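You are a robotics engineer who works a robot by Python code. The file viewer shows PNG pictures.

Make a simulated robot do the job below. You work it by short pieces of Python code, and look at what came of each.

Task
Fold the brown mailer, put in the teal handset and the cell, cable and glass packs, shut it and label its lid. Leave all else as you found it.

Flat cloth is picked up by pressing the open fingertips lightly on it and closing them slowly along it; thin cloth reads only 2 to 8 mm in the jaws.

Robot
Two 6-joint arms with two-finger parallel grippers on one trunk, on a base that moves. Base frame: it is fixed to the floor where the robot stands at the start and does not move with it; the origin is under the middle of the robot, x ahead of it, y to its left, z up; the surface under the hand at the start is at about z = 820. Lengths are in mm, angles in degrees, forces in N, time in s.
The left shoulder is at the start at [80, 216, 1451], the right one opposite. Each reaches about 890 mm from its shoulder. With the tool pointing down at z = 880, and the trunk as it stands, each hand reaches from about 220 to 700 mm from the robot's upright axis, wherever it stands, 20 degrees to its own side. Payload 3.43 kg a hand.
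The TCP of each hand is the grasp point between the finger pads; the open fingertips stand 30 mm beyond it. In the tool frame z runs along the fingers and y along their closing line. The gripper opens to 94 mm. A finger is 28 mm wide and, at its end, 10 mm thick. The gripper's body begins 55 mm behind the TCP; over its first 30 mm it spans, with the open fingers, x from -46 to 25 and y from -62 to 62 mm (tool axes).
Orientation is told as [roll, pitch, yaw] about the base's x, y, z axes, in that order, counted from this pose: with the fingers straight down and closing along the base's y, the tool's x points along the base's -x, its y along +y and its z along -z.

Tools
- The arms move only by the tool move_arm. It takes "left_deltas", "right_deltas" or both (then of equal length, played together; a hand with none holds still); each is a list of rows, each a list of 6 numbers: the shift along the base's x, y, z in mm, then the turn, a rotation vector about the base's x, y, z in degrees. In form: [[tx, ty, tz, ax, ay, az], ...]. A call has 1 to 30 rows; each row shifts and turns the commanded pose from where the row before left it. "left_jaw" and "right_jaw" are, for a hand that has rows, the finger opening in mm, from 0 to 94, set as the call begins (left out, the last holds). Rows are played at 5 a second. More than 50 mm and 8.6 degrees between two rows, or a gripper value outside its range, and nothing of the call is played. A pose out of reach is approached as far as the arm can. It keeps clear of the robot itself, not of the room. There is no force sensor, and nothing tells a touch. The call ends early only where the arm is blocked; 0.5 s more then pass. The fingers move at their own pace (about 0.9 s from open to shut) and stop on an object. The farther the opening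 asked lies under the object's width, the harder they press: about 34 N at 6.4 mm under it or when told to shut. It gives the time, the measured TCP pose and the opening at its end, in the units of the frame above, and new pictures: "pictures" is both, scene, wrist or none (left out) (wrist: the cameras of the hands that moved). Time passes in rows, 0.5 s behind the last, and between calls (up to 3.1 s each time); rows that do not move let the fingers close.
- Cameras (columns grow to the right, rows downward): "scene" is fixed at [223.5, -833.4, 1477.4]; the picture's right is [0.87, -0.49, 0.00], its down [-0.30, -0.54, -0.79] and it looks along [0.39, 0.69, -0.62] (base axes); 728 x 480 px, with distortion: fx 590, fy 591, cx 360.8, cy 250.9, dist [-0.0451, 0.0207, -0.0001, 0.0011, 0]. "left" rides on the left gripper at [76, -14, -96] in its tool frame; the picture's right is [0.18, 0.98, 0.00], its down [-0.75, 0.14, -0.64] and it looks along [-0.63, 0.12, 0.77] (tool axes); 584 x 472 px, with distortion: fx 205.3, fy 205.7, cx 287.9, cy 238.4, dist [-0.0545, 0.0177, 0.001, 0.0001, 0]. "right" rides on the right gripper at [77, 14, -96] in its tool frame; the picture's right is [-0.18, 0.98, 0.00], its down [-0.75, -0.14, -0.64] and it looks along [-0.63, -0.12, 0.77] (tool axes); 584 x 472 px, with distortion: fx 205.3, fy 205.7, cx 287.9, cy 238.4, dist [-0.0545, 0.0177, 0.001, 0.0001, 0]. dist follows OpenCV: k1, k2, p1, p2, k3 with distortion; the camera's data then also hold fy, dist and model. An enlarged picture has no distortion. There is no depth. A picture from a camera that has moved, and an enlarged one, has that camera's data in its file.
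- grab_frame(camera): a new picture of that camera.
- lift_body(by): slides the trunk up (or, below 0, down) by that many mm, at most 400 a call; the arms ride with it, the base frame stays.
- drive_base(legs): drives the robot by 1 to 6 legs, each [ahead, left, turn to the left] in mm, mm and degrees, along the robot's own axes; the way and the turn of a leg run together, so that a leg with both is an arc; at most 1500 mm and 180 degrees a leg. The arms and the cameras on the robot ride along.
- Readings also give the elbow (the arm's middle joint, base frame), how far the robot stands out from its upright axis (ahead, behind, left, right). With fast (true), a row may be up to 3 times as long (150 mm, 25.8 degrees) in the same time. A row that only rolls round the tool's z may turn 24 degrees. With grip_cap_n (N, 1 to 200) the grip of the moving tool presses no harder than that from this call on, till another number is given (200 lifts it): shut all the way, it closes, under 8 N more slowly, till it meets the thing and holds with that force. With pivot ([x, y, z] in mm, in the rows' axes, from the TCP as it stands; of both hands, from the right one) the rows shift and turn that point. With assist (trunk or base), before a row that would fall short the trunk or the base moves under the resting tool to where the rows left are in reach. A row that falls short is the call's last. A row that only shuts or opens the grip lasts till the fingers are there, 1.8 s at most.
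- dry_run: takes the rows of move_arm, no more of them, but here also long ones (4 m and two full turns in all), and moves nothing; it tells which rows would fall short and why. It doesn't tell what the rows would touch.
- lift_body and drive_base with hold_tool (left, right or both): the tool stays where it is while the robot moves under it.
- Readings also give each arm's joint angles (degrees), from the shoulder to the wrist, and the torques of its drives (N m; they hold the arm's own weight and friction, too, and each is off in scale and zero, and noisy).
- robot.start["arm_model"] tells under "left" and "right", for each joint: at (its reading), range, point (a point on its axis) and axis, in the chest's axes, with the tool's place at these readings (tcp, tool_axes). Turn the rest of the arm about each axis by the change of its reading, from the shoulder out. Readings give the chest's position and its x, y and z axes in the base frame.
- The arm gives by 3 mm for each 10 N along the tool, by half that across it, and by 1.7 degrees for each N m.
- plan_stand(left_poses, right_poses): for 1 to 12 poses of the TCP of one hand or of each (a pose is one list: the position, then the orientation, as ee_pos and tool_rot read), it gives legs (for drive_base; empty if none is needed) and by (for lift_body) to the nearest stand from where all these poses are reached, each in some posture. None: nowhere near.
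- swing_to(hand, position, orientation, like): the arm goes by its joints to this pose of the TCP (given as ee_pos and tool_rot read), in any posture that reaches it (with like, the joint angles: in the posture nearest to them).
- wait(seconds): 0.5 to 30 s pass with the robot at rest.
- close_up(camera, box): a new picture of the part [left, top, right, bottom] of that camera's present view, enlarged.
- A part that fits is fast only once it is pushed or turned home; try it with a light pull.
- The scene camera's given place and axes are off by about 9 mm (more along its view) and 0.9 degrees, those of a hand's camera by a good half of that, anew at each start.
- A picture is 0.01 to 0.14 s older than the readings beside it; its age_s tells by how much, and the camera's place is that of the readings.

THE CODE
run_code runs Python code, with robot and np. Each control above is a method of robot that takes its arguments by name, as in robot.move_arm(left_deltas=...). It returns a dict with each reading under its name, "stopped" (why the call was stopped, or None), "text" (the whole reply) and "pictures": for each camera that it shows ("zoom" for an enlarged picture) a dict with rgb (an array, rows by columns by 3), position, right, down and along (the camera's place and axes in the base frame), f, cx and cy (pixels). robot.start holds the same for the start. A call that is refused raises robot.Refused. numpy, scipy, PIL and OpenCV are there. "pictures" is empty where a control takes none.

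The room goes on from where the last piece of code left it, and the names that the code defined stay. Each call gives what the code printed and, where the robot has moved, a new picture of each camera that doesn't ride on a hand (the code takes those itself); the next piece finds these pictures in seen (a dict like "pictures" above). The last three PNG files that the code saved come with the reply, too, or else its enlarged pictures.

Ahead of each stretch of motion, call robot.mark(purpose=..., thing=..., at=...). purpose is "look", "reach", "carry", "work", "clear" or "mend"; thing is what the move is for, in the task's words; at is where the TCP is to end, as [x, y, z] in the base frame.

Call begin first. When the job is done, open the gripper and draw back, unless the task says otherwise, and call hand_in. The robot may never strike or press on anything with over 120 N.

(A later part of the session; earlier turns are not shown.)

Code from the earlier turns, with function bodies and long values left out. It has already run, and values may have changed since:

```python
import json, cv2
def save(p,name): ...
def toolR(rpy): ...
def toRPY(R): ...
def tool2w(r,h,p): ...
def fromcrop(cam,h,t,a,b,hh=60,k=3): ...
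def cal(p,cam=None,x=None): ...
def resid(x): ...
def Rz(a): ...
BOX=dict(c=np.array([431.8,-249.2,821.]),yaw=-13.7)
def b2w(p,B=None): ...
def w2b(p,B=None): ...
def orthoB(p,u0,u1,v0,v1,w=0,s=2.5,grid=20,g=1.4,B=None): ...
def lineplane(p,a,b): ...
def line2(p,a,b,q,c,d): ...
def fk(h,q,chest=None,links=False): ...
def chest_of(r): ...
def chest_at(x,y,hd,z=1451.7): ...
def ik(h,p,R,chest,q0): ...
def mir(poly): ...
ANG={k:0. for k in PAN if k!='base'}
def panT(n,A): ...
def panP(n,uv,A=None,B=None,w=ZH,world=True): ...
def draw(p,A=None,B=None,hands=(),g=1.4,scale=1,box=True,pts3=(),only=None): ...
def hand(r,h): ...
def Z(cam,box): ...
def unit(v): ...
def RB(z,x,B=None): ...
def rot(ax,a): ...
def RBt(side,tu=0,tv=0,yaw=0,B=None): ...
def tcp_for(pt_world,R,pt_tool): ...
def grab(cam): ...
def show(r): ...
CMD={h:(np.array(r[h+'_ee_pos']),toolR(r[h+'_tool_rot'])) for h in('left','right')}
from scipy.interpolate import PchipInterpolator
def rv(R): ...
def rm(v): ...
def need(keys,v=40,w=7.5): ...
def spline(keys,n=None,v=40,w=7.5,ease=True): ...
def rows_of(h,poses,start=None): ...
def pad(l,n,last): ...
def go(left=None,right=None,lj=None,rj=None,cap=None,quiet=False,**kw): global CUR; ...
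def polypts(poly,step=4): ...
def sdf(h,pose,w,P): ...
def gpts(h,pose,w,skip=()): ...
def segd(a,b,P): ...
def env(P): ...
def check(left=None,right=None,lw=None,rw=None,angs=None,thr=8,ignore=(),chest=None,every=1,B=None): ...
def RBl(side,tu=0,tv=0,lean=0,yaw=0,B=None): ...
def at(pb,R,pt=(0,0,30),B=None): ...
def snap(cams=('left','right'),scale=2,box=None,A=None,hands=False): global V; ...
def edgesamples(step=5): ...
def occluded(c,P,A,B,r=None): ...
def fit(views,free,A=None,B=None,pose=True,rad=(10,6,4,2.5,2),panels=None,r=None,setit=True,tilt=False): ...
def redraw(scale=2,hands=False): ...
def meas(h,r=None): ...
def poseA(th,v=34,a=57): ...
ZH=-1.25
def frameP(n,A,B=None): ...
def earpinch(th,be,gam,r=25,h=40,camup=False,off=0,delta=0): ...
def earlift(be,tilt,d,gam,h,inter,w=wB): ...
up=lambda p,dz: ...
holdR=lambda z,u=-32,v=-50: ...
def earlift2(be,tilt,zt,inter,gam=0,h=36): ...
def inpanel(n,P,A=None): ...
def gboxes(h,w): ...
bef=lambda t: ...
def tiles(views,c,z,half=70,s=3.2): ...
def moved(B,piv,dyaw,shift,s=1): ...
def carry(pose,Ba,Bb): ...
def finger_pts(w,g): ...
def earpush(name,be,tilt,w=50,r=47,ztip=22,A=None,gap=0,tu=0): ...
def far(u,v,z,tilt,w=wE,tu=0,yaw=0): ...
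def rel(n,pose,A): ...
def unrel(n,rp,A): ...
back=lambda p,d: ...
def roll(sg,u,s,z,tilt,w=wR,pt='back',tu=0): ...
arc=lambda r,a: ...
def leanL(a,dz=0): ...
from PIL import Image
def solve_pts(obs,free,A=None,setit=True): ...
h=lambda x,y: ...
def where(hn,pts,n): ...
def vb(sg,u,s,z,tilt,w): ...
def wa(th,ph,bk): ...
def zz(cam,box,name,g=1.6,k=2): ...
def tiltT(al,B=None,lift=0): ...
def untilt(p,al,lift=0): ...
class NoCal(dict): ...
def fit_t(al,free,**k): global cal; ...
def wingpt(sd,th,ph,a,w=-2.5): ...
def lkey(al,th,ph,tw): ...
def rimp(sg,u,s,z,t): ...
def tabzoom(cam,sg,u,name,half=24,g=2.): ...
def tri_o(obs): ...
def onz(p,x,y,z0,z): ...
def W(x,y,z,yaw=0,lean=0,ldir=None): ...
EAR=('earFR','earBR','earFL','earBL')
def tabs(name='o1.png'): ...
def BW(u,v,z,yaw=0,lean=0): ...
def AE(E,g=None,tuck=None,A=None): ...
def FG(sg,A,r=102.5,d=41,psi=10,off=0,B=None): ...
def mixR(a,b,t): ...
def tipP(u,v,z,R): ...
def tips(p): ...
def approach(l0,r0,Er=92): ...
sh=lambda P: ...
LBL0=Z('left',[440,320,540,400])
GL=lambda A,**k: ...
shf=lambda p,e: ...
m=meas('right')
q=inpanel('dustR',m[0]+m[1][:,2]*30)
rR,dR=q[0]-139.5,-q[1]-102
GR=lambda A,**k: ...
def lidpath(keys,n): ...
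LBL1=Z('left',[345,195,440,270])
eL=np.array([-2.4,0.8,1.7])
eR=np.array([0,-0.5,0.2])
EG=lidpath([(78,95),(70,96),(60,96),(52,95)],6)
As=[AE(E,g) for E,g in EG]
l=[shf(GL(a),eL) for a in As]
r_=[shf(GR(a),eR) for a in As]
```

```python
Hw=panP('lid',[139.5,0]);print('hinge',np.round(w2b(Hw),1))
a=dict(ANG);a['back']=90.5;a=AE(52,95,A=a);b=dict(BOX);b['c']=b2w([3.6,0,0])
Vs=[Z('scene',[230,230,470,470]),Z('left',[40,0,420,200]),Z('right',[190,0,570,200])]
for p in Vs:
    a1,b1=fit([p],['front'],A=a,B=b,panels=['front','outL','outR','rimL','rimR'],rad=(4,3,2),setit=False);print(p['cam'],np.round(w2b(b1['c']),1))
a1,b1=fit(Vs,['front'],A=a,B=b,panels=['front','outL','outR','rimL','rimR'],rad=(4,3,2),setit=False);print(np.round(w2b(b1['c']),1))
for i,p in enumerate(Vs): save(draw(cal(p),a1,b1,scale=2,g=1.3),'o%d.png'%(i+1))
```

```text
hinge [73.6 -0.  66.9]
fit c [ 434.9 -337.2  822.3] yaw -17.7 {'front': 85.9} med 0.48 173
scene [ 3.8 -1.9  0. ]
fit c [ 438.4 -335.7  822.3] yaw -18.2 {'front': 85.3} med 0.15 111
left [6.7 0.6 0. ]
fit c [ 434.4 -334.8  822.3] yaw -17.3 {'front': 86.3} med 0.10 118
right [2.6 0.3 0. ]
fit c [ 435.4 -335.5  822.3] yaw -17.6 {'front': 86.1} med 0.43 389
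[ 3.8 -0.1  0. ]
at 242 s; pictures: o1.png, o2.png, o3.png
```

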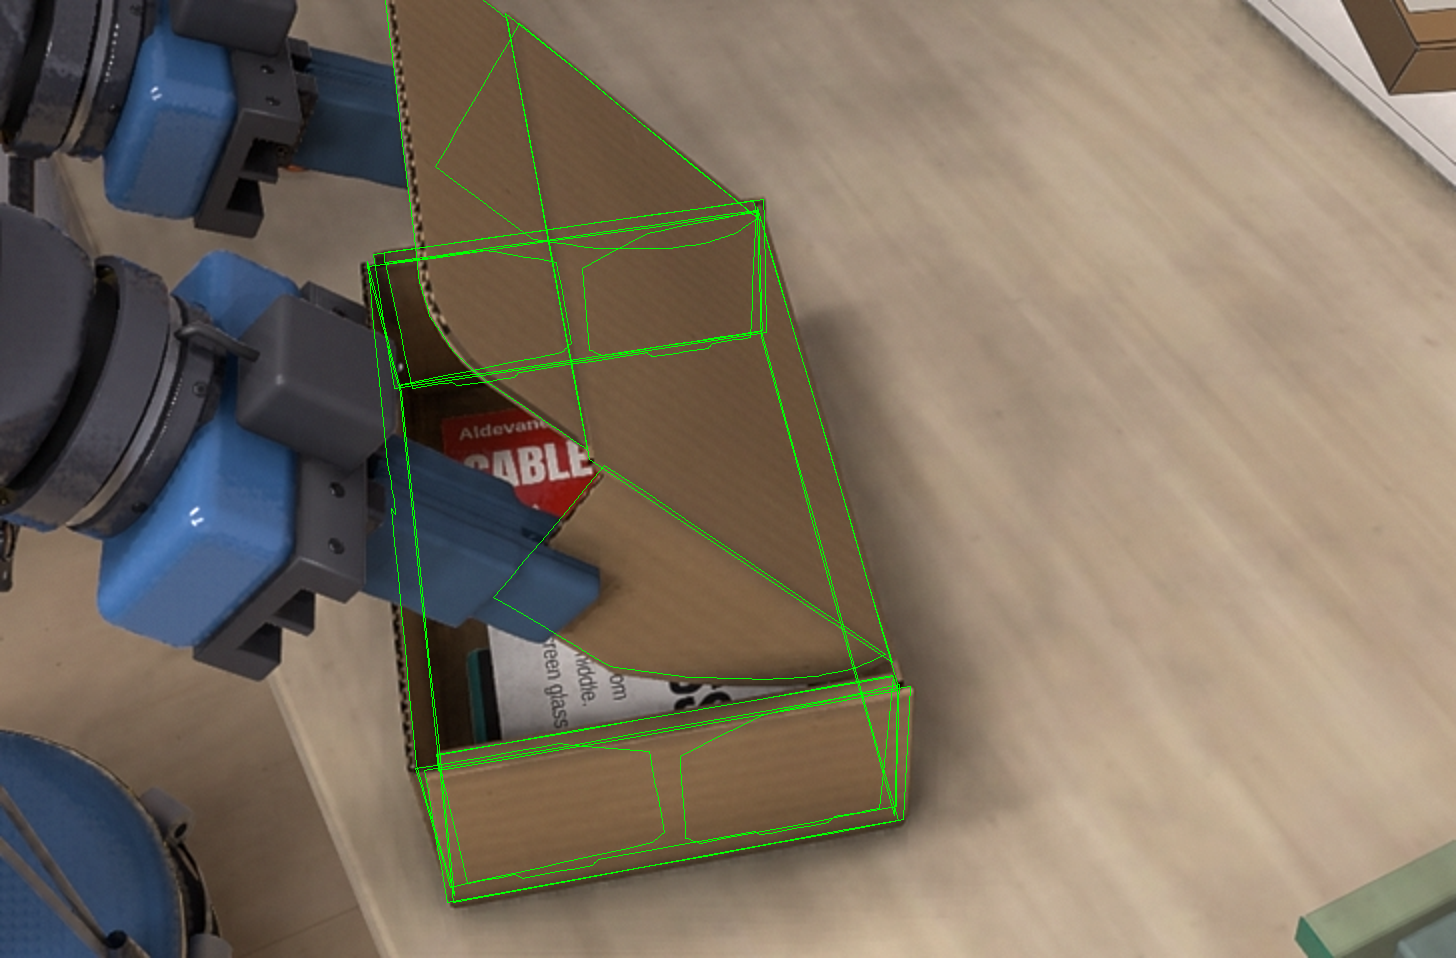

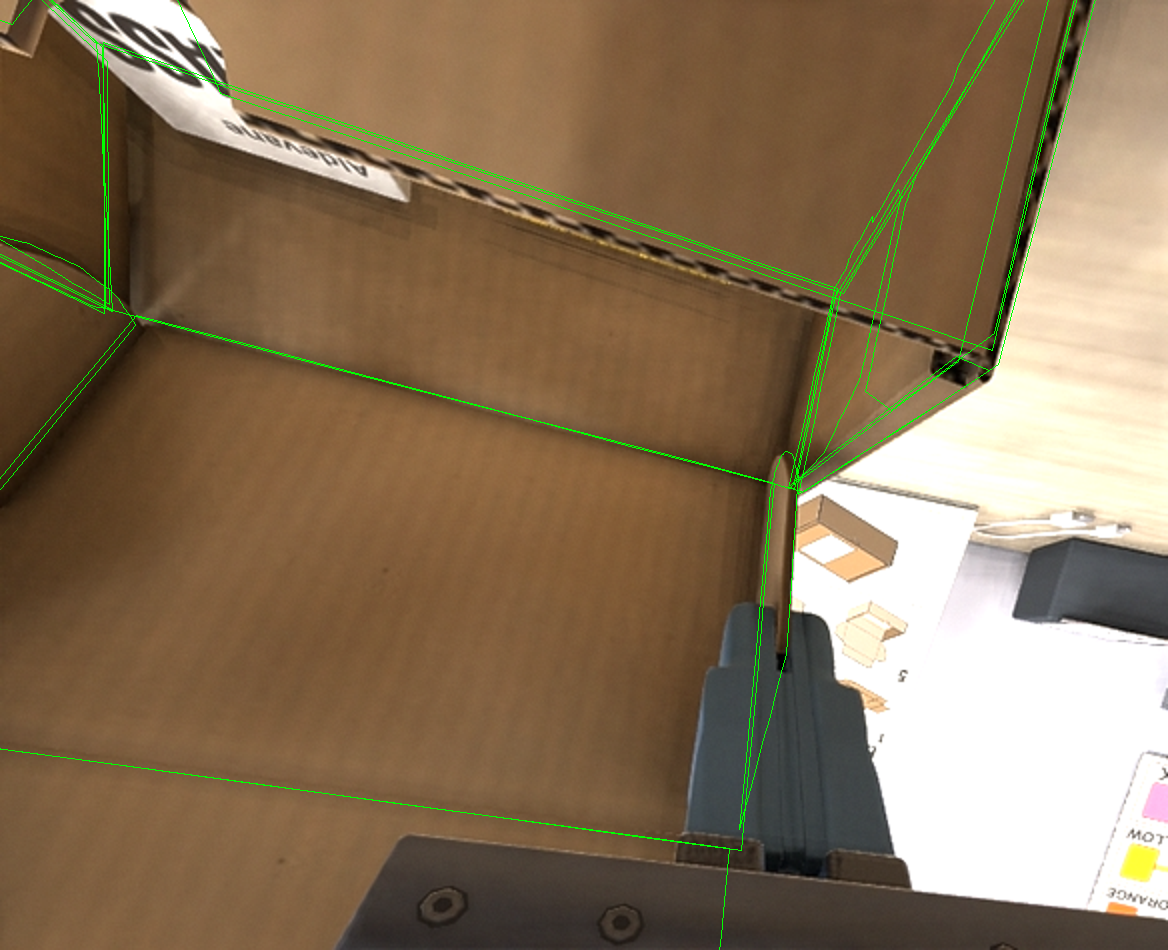

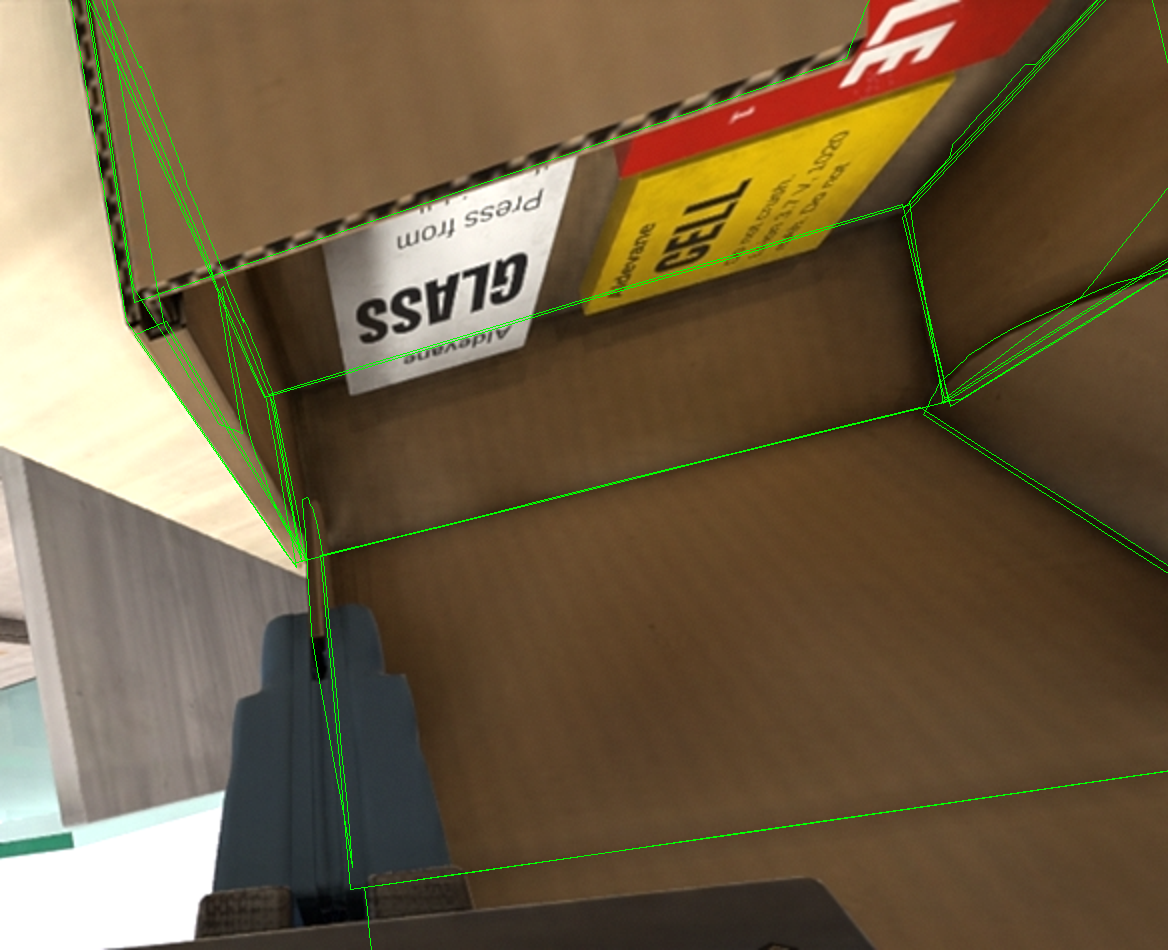

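```python
gl0,gr0=GL(ANG),GR(ANG)
BOX.update(b1);ANG.update(a1);BOX['yaw']=-17.5
print(np.round(GL(ANG)[0]-gl0[0],1),np.round(GR(ANG)[0]-gr0[0],1))
eL=np.array([-2.6,1.4,1.8]);eR=np.array([0.4,-0.2,0.8])
EG=lidpath([(52,95),(45,94),(38,92)],4)
As=[AE(E,g) for E,g in EG]
l=[shf(GL(a),eL) for a in As];r_=[shf(GR(a),eR) for a in As]
check(l,r_,2.5,2.5,angs=As,ignore=EAR+('dustL','dustR'),thr=10)
go(l,r_);ANG.update(As[-1])
where('left',[(0,30)],'dustL');where('right',[(0,30)],'dustR')
V={'zoom':Z('scene',[200,230,440,470]),'left':grab('left'),'right':grab('right')}
redraw()
```

```text
[ 0.4 -0.1  0.1] [ 0.1 -0.   0.1]
 0 |L J[-47  -6  94 -64 -67  84] |R J[ -6 -10 107  10 -46  -9]
 1 |L J[-48  -6  90 -71 -66  91] |R J[ -6 -12 104  14 -38 -14]
 2 |L J[-50  -6  85 -78 -66  97] |R J[ -5 -13 101  21 -29 -21]
 3 |L J[-50  -6  83 -81 -66 100] |R J[ -4 -14 100  26 -26 -27]
t 243.3 stopped None
  left [ 406.5 -220.2  927. ] [-6.1, -77.0, -10.4] w 2.1 B [-62.3 101.3 104.7] err [-1.9  2.9  1.2] rot 0.2 
     q [-50.6, -6.2, 0.0, 83.2, -81.4, -66.2, 100.1] tq [-1.36, 6.96, 1.33, 6.3, -1.58, 1.01, 0.09]
  right [ 348.6 -412.2  932.6] [3.1, -63.1, -21.8] w 1.8 B [-59.7 -99.2 110.3] err [ 2.5 -0.3  1.4] rot 0.4 
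     q [-4.3, -13.8, 0.0, 99.8, 24.6, -25.3, -26.2] tq [-1.64, 3.26, -0.49, 5.31, 0.14, 0.14, 0.09]
  chest [0.2, -0.9, 1444.7] [-1.5, -1.2, -34.4]
0 30 [-33.  101.7  98. ] [239.9 141.4  -2.4]
0 30 [-33.  -99.6  96.7] [ 239.1 -142.5   -0.3]
at 243 s; pictures: scene, o1.png, o2.png, o3.png
```

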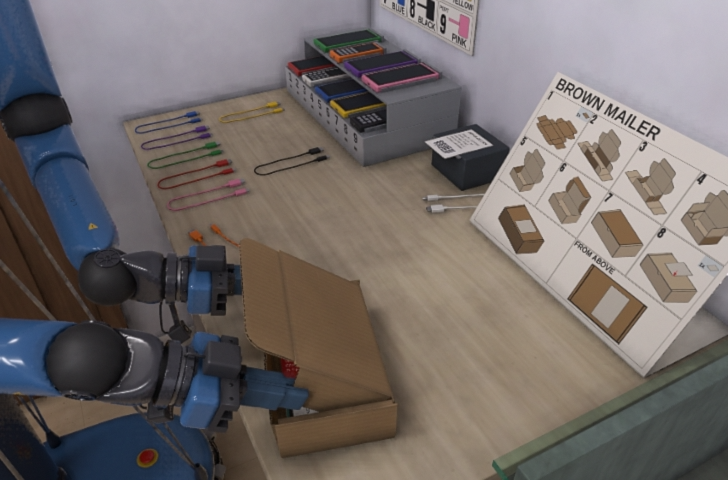

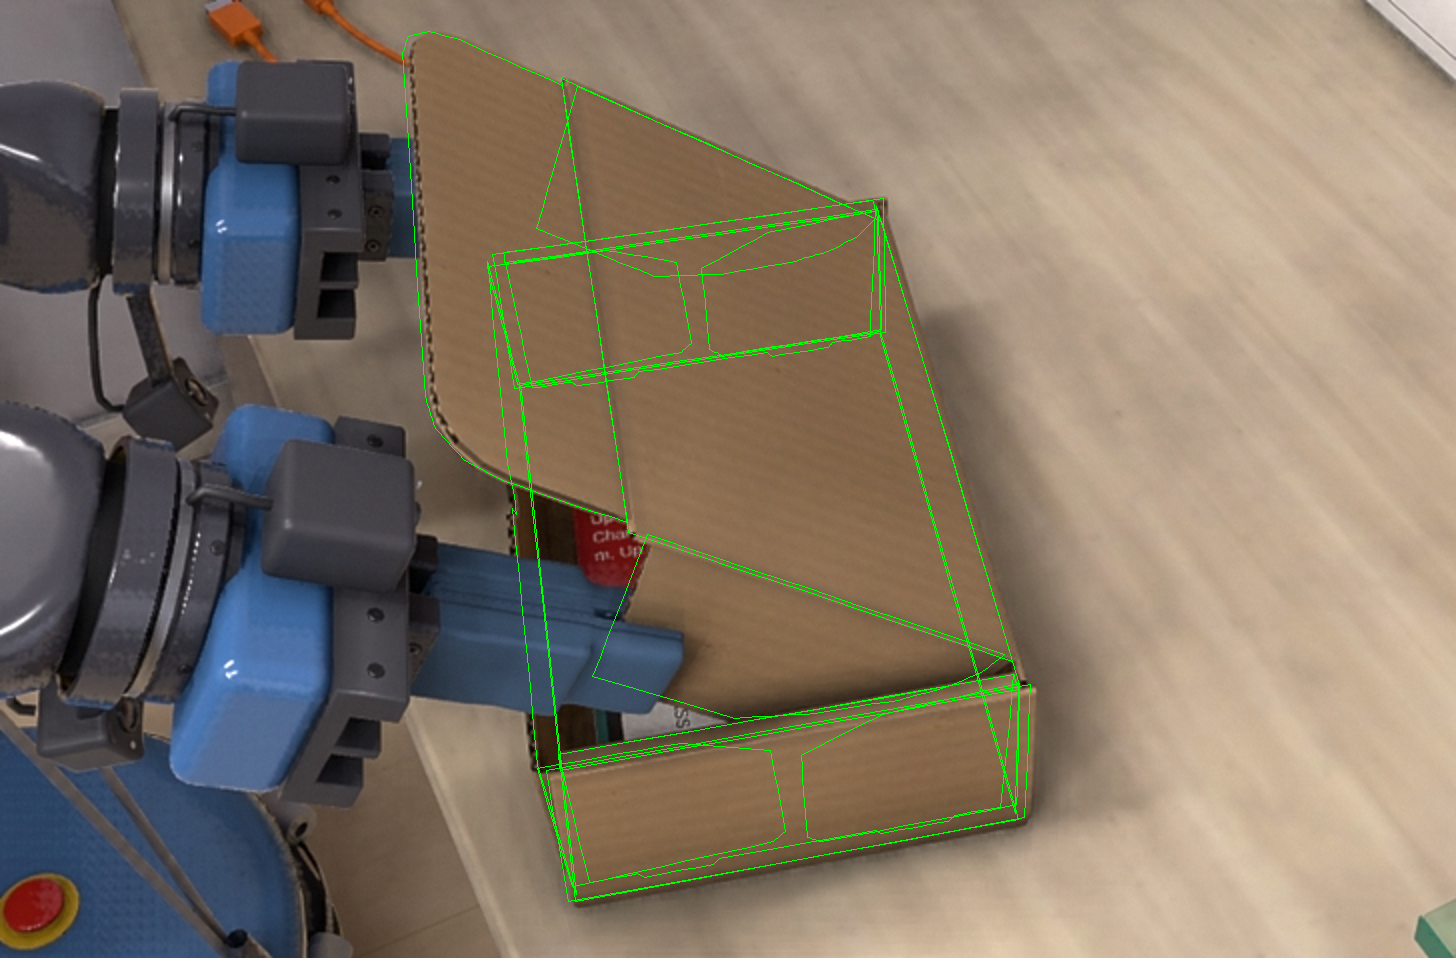

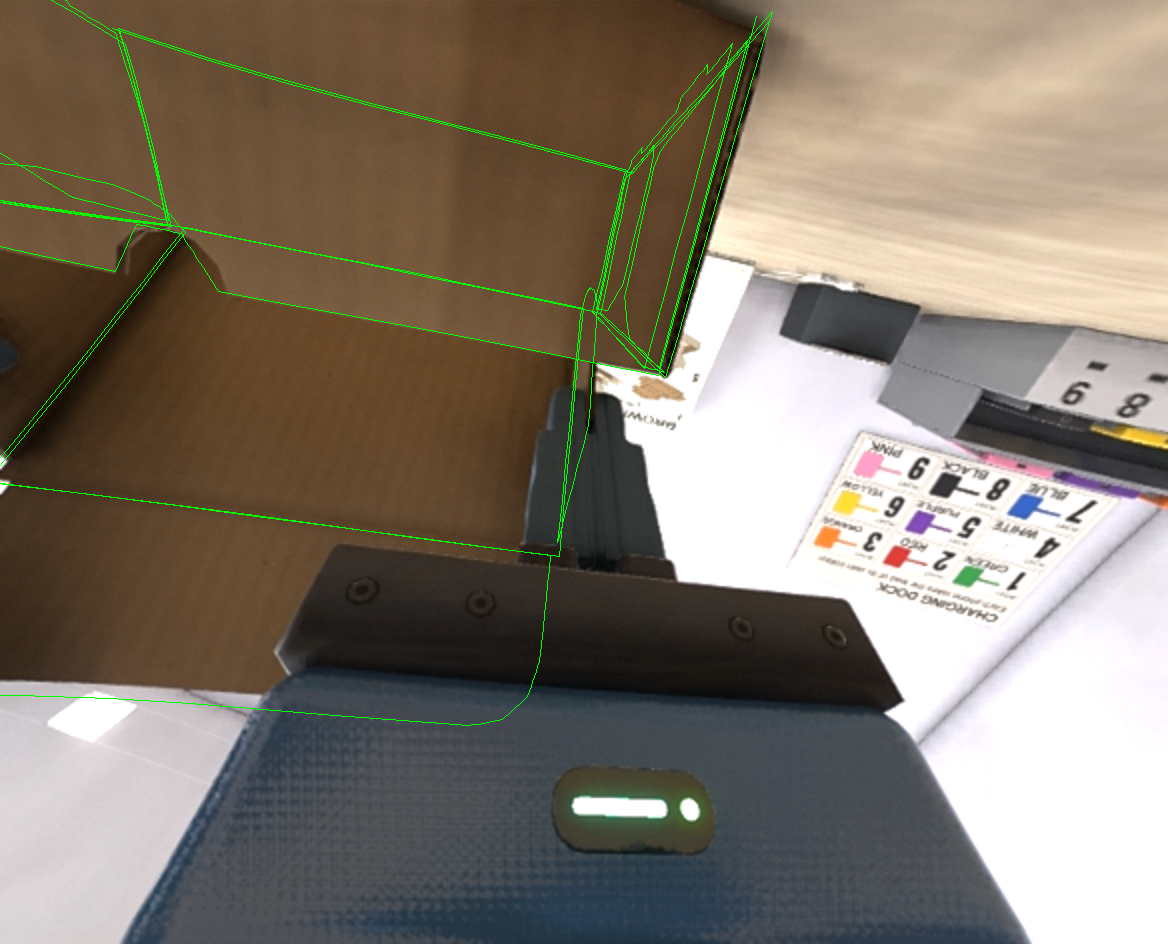

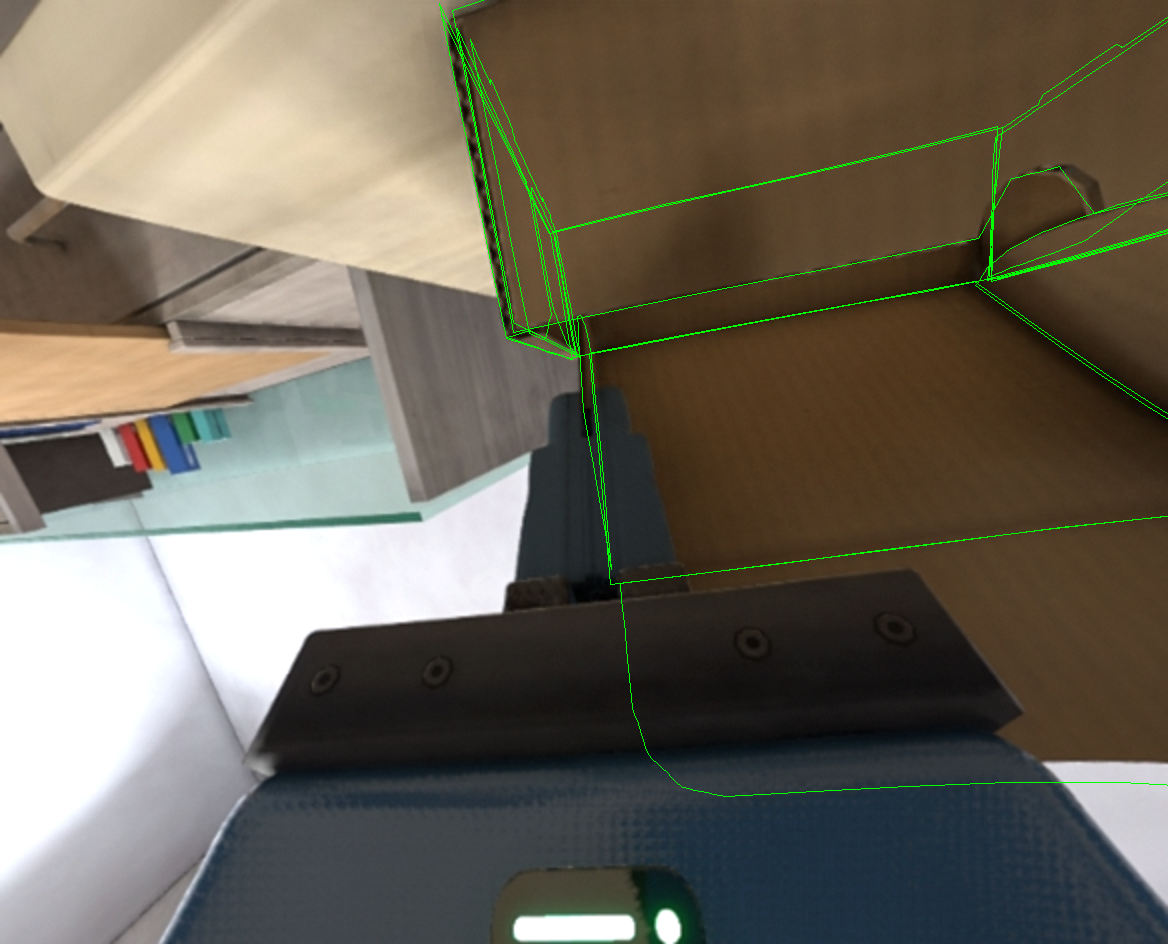

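```python
TL=60.0
def TP(A,a=44,beta=70,v=-5,off=0):
    """right fingertips on the tuck's outer face; rear corner at a from the crease (or the tuck's tip on the end face)"""
    R=RBt((-1,0),tu=-(90-beta));E=180-A['back']-A['lid'];et=E-A['tuck'];n=frameP('tuck',A)[:,2]
    if et>beta-90: p=panP('tuck',[280+TL,v],A,w=ZH-1.25);pt=(-14+(TL-a),0,30)
    else: p=panP('tuck',[280+a,v],A,w=ZH-1.25);pt=(-14,0,30)
    return (tcp_for(p,R,pt)-R[:,2]*off,R)
g=CMD['right'];t0=TP(AE(38,92,2),off=10)
k1=back(g,30);k2=(back(g,45)[0]+Rz(BOX['yaw'])@[0,-30,22],mixR(g[1],t0[1],0.15))
k3=tipP(-88,-125,205,mixR(g[1],t0[1],0.65));k4=tipP(-92,-60,216,mixR(g[1],t0[1],0.95))
r1=[g]*2+spline([g,k1,k2,k3,k4,t0],v=33,w=7.5)
taus=[6,14,23,32,41,49,56,60]
r2=[TP(AE(38,92,t)) for t in taus]
print(len(r1),[tips(p) for p in r1[2:]+r2])
As=[ANG]*len(r1)+[AE(38,92,t) for t in taus]
check(None,r1+r2,2.5,14,angs=As,ignore=EAR+('dustL',),thr=10)
```

```text
12 [array([-54.7, -98.3, 103.5]), array([ -72.9, -115.8,  120.8]), array([ -78.4, -129.6,  142.3]), array([ -81.8, -128.8,  170.5]), array([ -85.6, -126.7,  196.4]), array([ -89.3, -119.3,  208.6]), array([-91.1, -83.9, 215. ]), array([-91.7, -48.6, 215.2]), array([-90.3, -17.4, 206.1]), array([-89.7,  -5. , 200.1]), array([-88.7,  -5. , 187.3]), array([-92.7,  -5. , 180. ]), array([-96.1,  -5. , 171.2]), array([-98. ,  -5. , 161.9]), array([-98.4,  -5. , 152.5]), array([-97.6,  -5. , 144.2]), array([-95.9,  -5. , 137.1]), array([-94.7,  -5. , 133.6])]
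 0 |L J[-50  -6  83 -81 -66 100] |R J[ -4 -14 100  26 -26 -27] dustR:rib 5.9
 1 |L J[-50  -6  83 -81 -66 100] |R J[ -4 -14 100  26 -26 -27] dustR:rib 5.9
 2 |L J[-50  -6  83 -81 -66 100] |R J[ -4 -17 104  26 -27 -27] dustR:tip 5.6
 3 |L J[-50  -6  83 -81 -66 100] |R J[  1 -19 110  26 -36 -29]
 4 |L J[-50  -6  83 -81 -66 100] |R J[  4 -17 116  22 -49 -26]
 5 |L J[-50  -6  83 -81 -66 100] |R J[  3 -13 123  15 -65 -19]
 6 |L J[-50  -6  83 -81 -66 100] |R J[  1  -8 127  11 -81 -15]
 7 |L J[-50  -6  83 -81 -66 100] |R J[ -1  -4 128   8 -93 -12]
 8 |L J[-50  -6  83 -81 -66 100] |R J[  -9    0  128    4 -102   -6]
 9 |L J[-50  -6  83 -81 -66 100] |R J[ -15    3  126    1 -107   -1]
10 |L J[-50  -6  83 -81 -66 100] |R J[ -21    3  125   -1 -107    3]
11 |L J[-50  -6  83 -81 -66 100] |R J[ -23    3  123   -2 -106    5] tuck:tip 7.7
12 |L J[-50  -6  83 -81 -66 100] |R J[ -23    2  122   -2 -104    5] tuck:tip -0.9
13 |L J[-50  -6  83 -81 -66 100] |R J[ -23    1  122   -2 -103    5] tuck:tip -0.5
14 |L J[-50  -6  83 -81 -66 100] tuck:bk 8.4 |R J[ -23    0  121   -2 -101    6] tuck:tip -0.0 |hands 39
15 |L J[-50  -6  83 -81 -66 100] tuck:bk 3.1 |R J[-23  -1 120  -2 -99   6] tuck:tip 0.5 |hands 34
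16 |L J[-50  -6  83 -81 -66 100] tuck:bk 5.1 |R J[-23  -2 119  -2 -98   6] tuck:tip 0.9 |hands 31
17 |L J[-50  -6  83 -81 -66 100] tuck:rail 4.8 |R J[-23  -2 118  -2 -96   6] tuck:tip 1.3 |hands 31
18 |L J[-50  -6  83 -81 -66 100] tuck:knu 4.6 |R J[-23  -2 117  -2 -95   6] tuck:tip 1.7 |hands 28
19 |L J[-50  -6  83 -81 -66 100] tuck:knu 1.0 |R J[-23  -2 116  -2 -94   6] tuck:tip 1.8 |hands 27
at 243 s; pictures: none, as the robot has not moved
```

```python
VT=-15
t0=TP(AE(38,92,2),off=10,v=VT)
k4=tipP(-92,-65,216,mixR(g[1],t0[1],0.95))
r1=[g]*3+spline([g,k1,k2,k3,k4,t0],v=33,w=7.5)
taus=[5,13,22,31,39,46,51,54]
r2=[TP(AE(38,92,t),v=VT) for t in taus]
print(robot.dry_run(right_deltas=rows_of('right',r1+r2))['text'])
robot.mark(purpose='reach',thing='tuck flap of the brown mailer',at=[float(x) for x in t0[0]])
go(right=r1,rj=12)
V={'zoom':Z('scene',[200,230,440,470]),'right':grab('right'),'left':grab('left')}
redraw()
```

```text
every row is in reach
t 246.8 stopped None
  left [ 405.7 -221.9  926.8] [-5.4, -76.5, -11.3] w 2.1 B [-62.5  99.4 104.5] err [-2.7  1.2  1. ] rot 0.6 
     q [-50.4, -6.4, 0.0, 83.8, -80.8, -65.8, 99.2] tq [0.61, 5.03, 1.28, 5.52, -1.31, 0.01, 0.2]
  right [ 335.2 -320.3 1048.9] [-0.4, -20.0, -17.5] w 11.6 B [-100.2  -15.6  226.6] err [-0.4 -0.5 -1.7] rot 0.4 
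     q [-21.4, 2.8, 0.0, 123.4, -2.1, -106.5, 3.8] tq [-0.12, 9.83, 0.19, 6.3, 0.22, 0.63, 0.1]
  chest [-0.4, -0.4, 1444.9] [-1.5, -1.2, -34.4]
at 247 s; pictures: scene, o1.png, o2.png, o3.png
```

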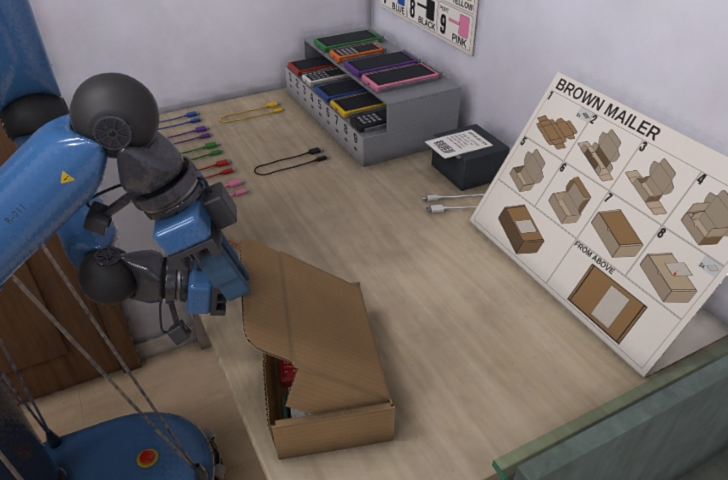

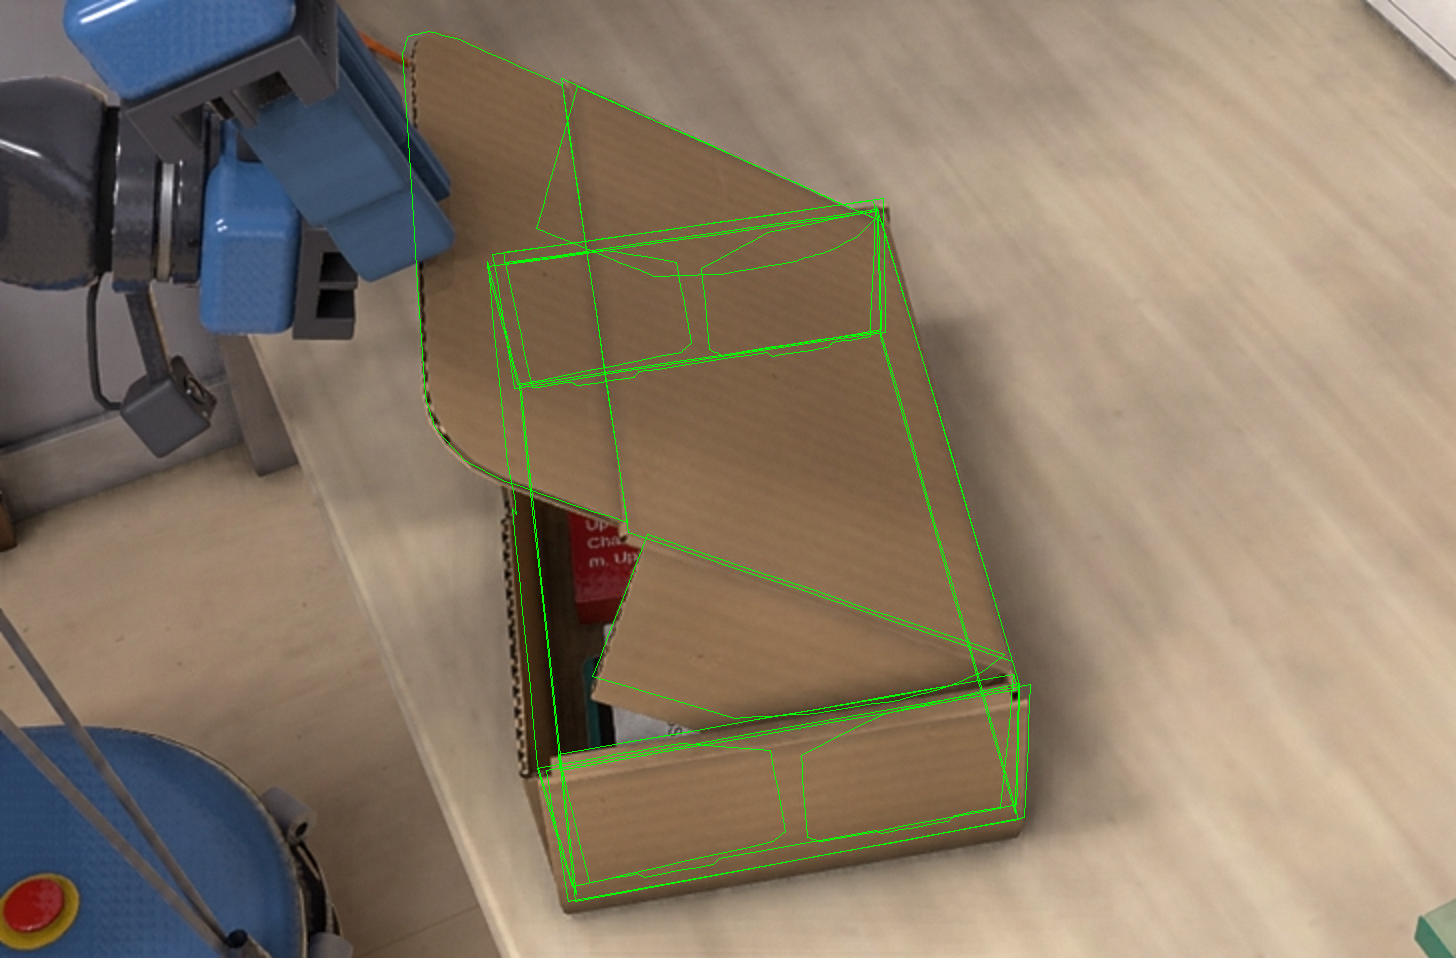

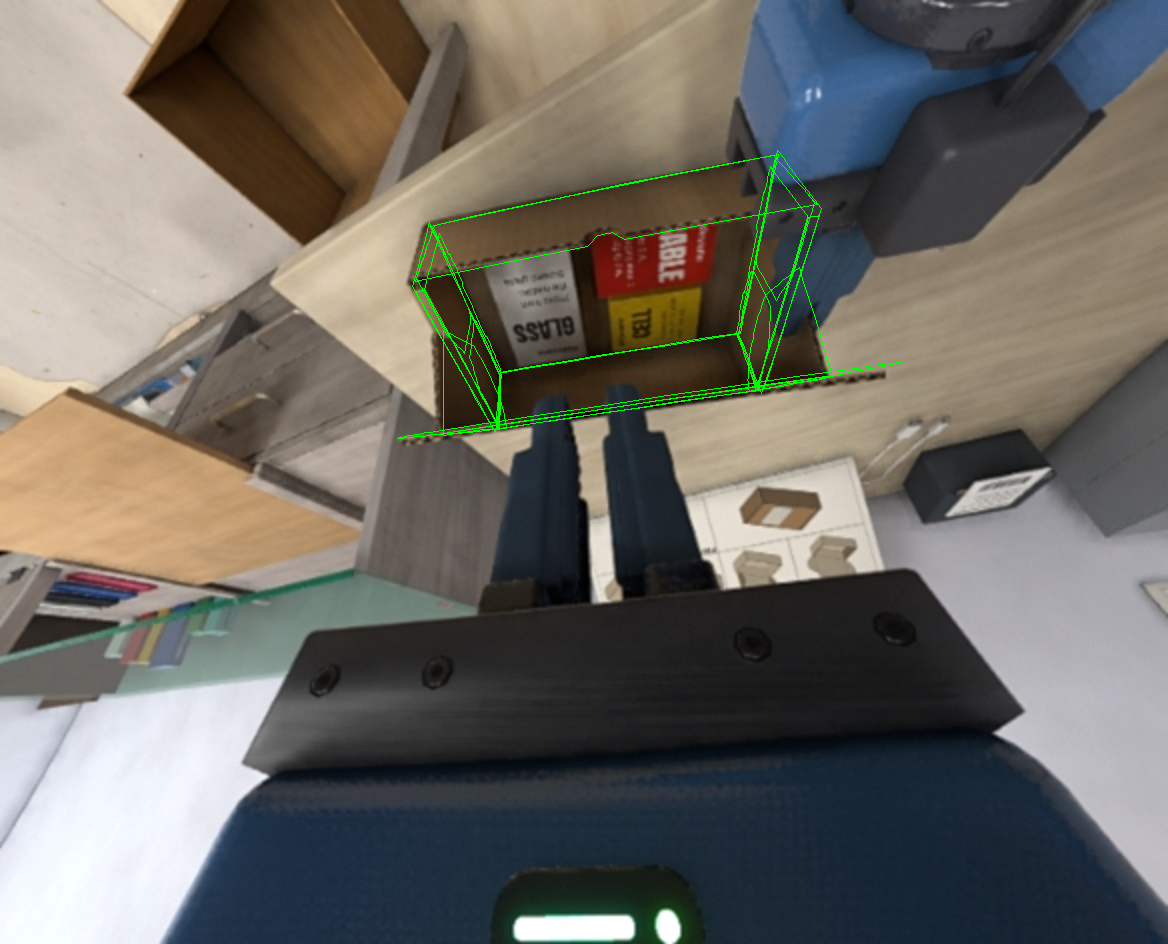

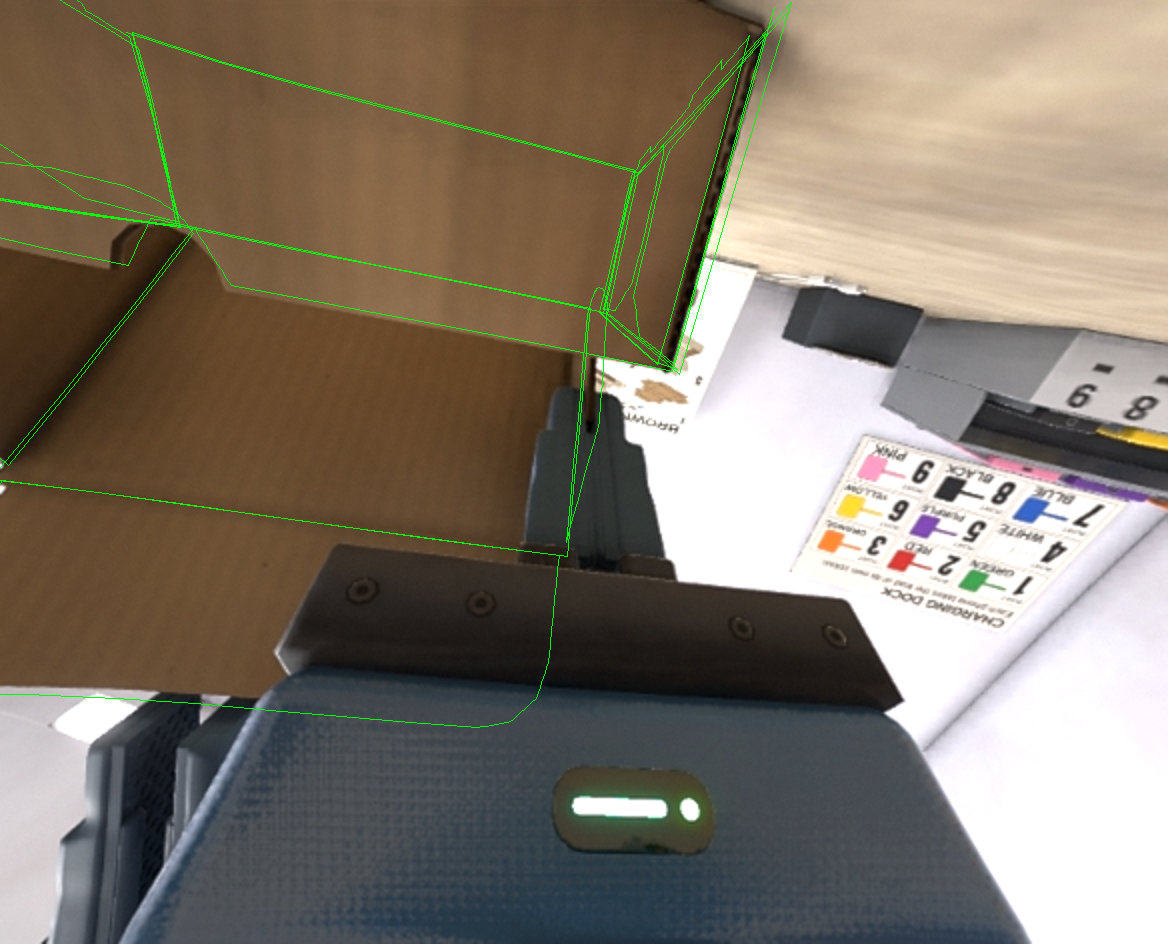

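```python
LBR0=Z('right',[440,200,540,280])
Vs=[Z('scene',[200,230,440,470]),Z('right',[180,60,460,240])]
b=dict(BOX);b['c']=b2w([-1.5,-2.5,0]);b['yaw']-=0.8
for p in Vs:
    a1,b1=fit([p],['lid'],B=b,panels=['front','outL','outR','rimL','rimR','lid'],rad=(4,3,2),setit=False);print(p['cam'],np.round(w2b(b1['c']),1))
a1,b1=fit(Vs,['lid','front','dustR'],B=b,panels=['front','outL','outR','rimL','rimR','lid','dustR'],rad=(4,3,2),setit=False);print(np.round(w2b(b1['c']),1),180-a1['back']-a1['lid'])
for i,p in enumerate(Vs): save(draw(cal(p),a1,b1,scale=2,g=1.3),'o%d.png'%(i+1))
```

```text
fit c [ 433.7 -340.2  822.3] yaw -18.8 {'lid': 50.4} med 0.34 294
scene [-0.3 -5.   0. ]
fit c [ 432.8 -338.1  822.3] yaw -18.4 {'lid': 51.3} med 0.10 224
right [-1.7 -3.2  0. ]
fit c [ 433.  -338.4  822.3] yaw -18.3 {'lid': 51.3, 'front': 86.2, 'dustR': 90.9} med 0.30 593
[-1.4 -3.4  0. ] 38.21312540408585
at 247 s; pictures: o1.png, o2.png
```

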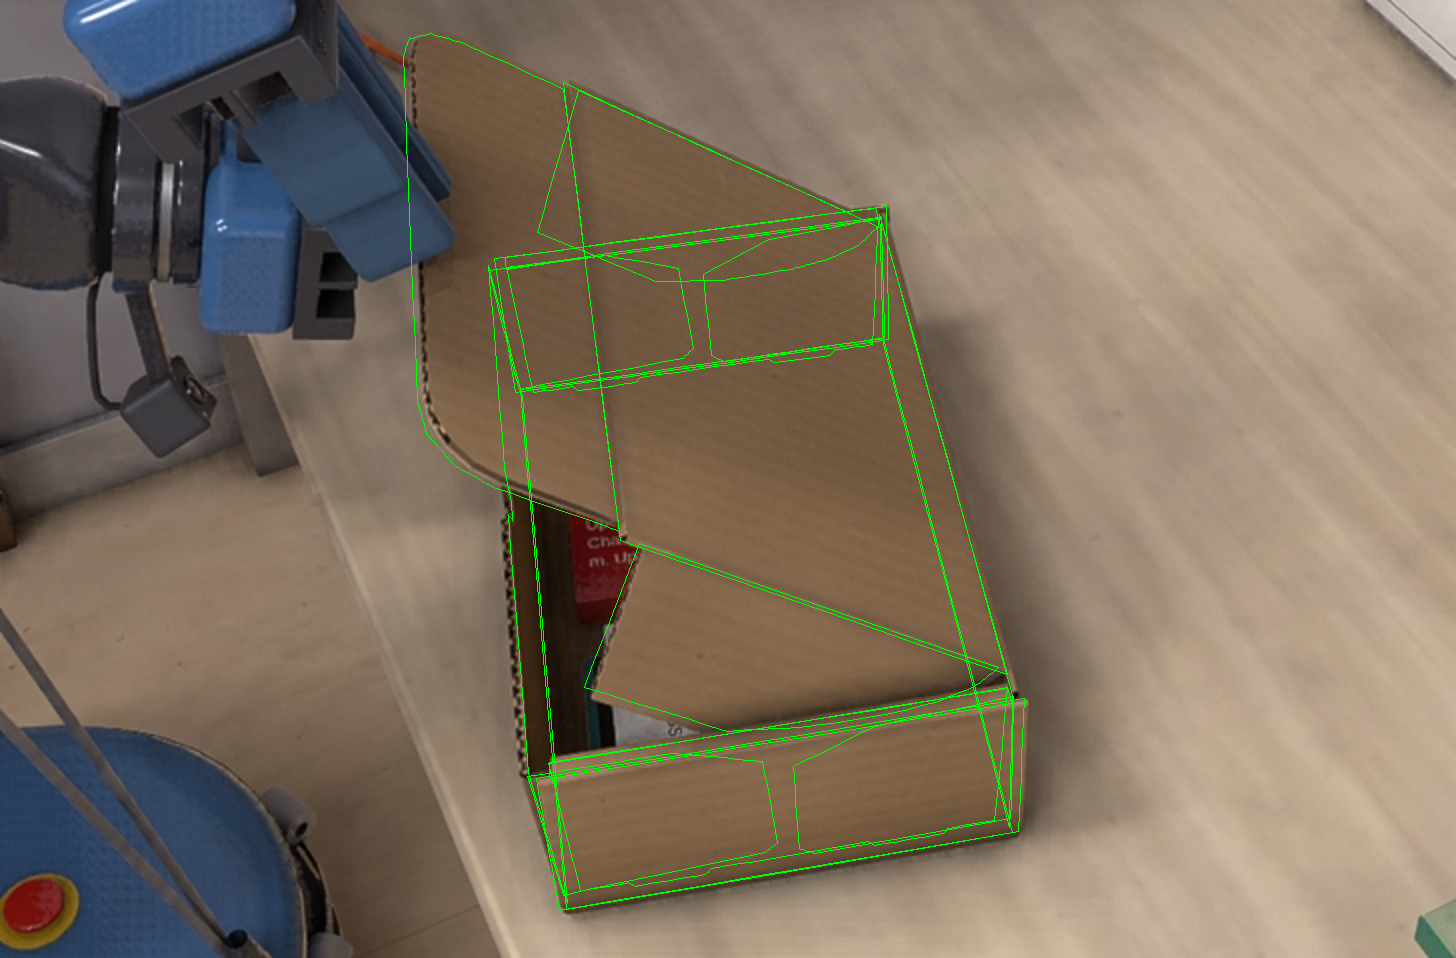

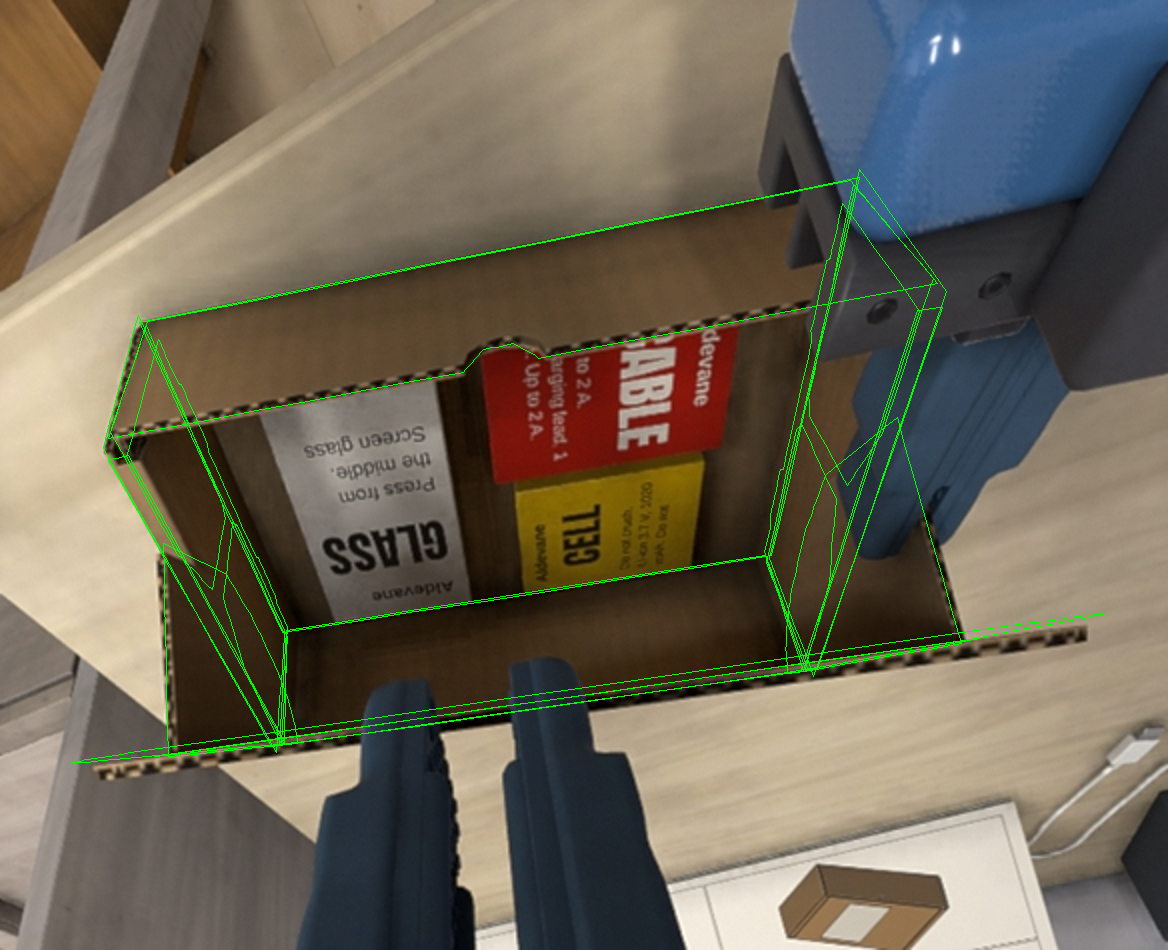

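```python
BOX.update(b1);ANG.update(a1);TL=59.5;VT=-12
AT=lambda E,t:AE(E,None,t)
taus=[-1,7,16,25,34,42,48,52,54]
r2=[TP(AT(38.2,t),a=42,v=VT) for t in taus]
robot.mark(purpose='work',thing='tuck flap of the brown mailer (fold down)',at=[float(x) for x in r2[-1][0]])
go(right=r2);ANG.update(AT(38.2,54))
V={'zoom':Z('scene',[200,230,440,470]),'right':grab('right'),'left':grab('left')}
redraw()
```

```text
t 248.8 stopped None
  left [ 406.5 -221.8  927.7] [-5.3, -76.7, -11.3] w 2.1 B [-61.9 102.3 105.4] err [-1.9  1.3  1.9] rot 0.5 
     q [-50.4, -6.2, 0.0, 83.4, -81.1, -66.1, 99.6] tq [-0.96, 6.92, 1.31, 6.73, -1.72, 0.49, 0.18]
  right [ 328.5 -318.2  991.3] [-0.4, -19.7, -18.0] w 11.6 B [-105.6  -13.8  169. ] err [-1.5 -1.3  0.5] rot 0.5 
     q [-21.7, -2.1, 0.0, 117.3, -2.3, -95.5, 4.9] tq [-0.69, 8.47, -0.29, 5.47, 0.3, 0.92, 0.18]
  chest [-0.2, -0.1, 1444.9] [-1.5, -1.2, -34.4]
at 249 s; pictures: scene, o1.png, o2.png, o3.png
```

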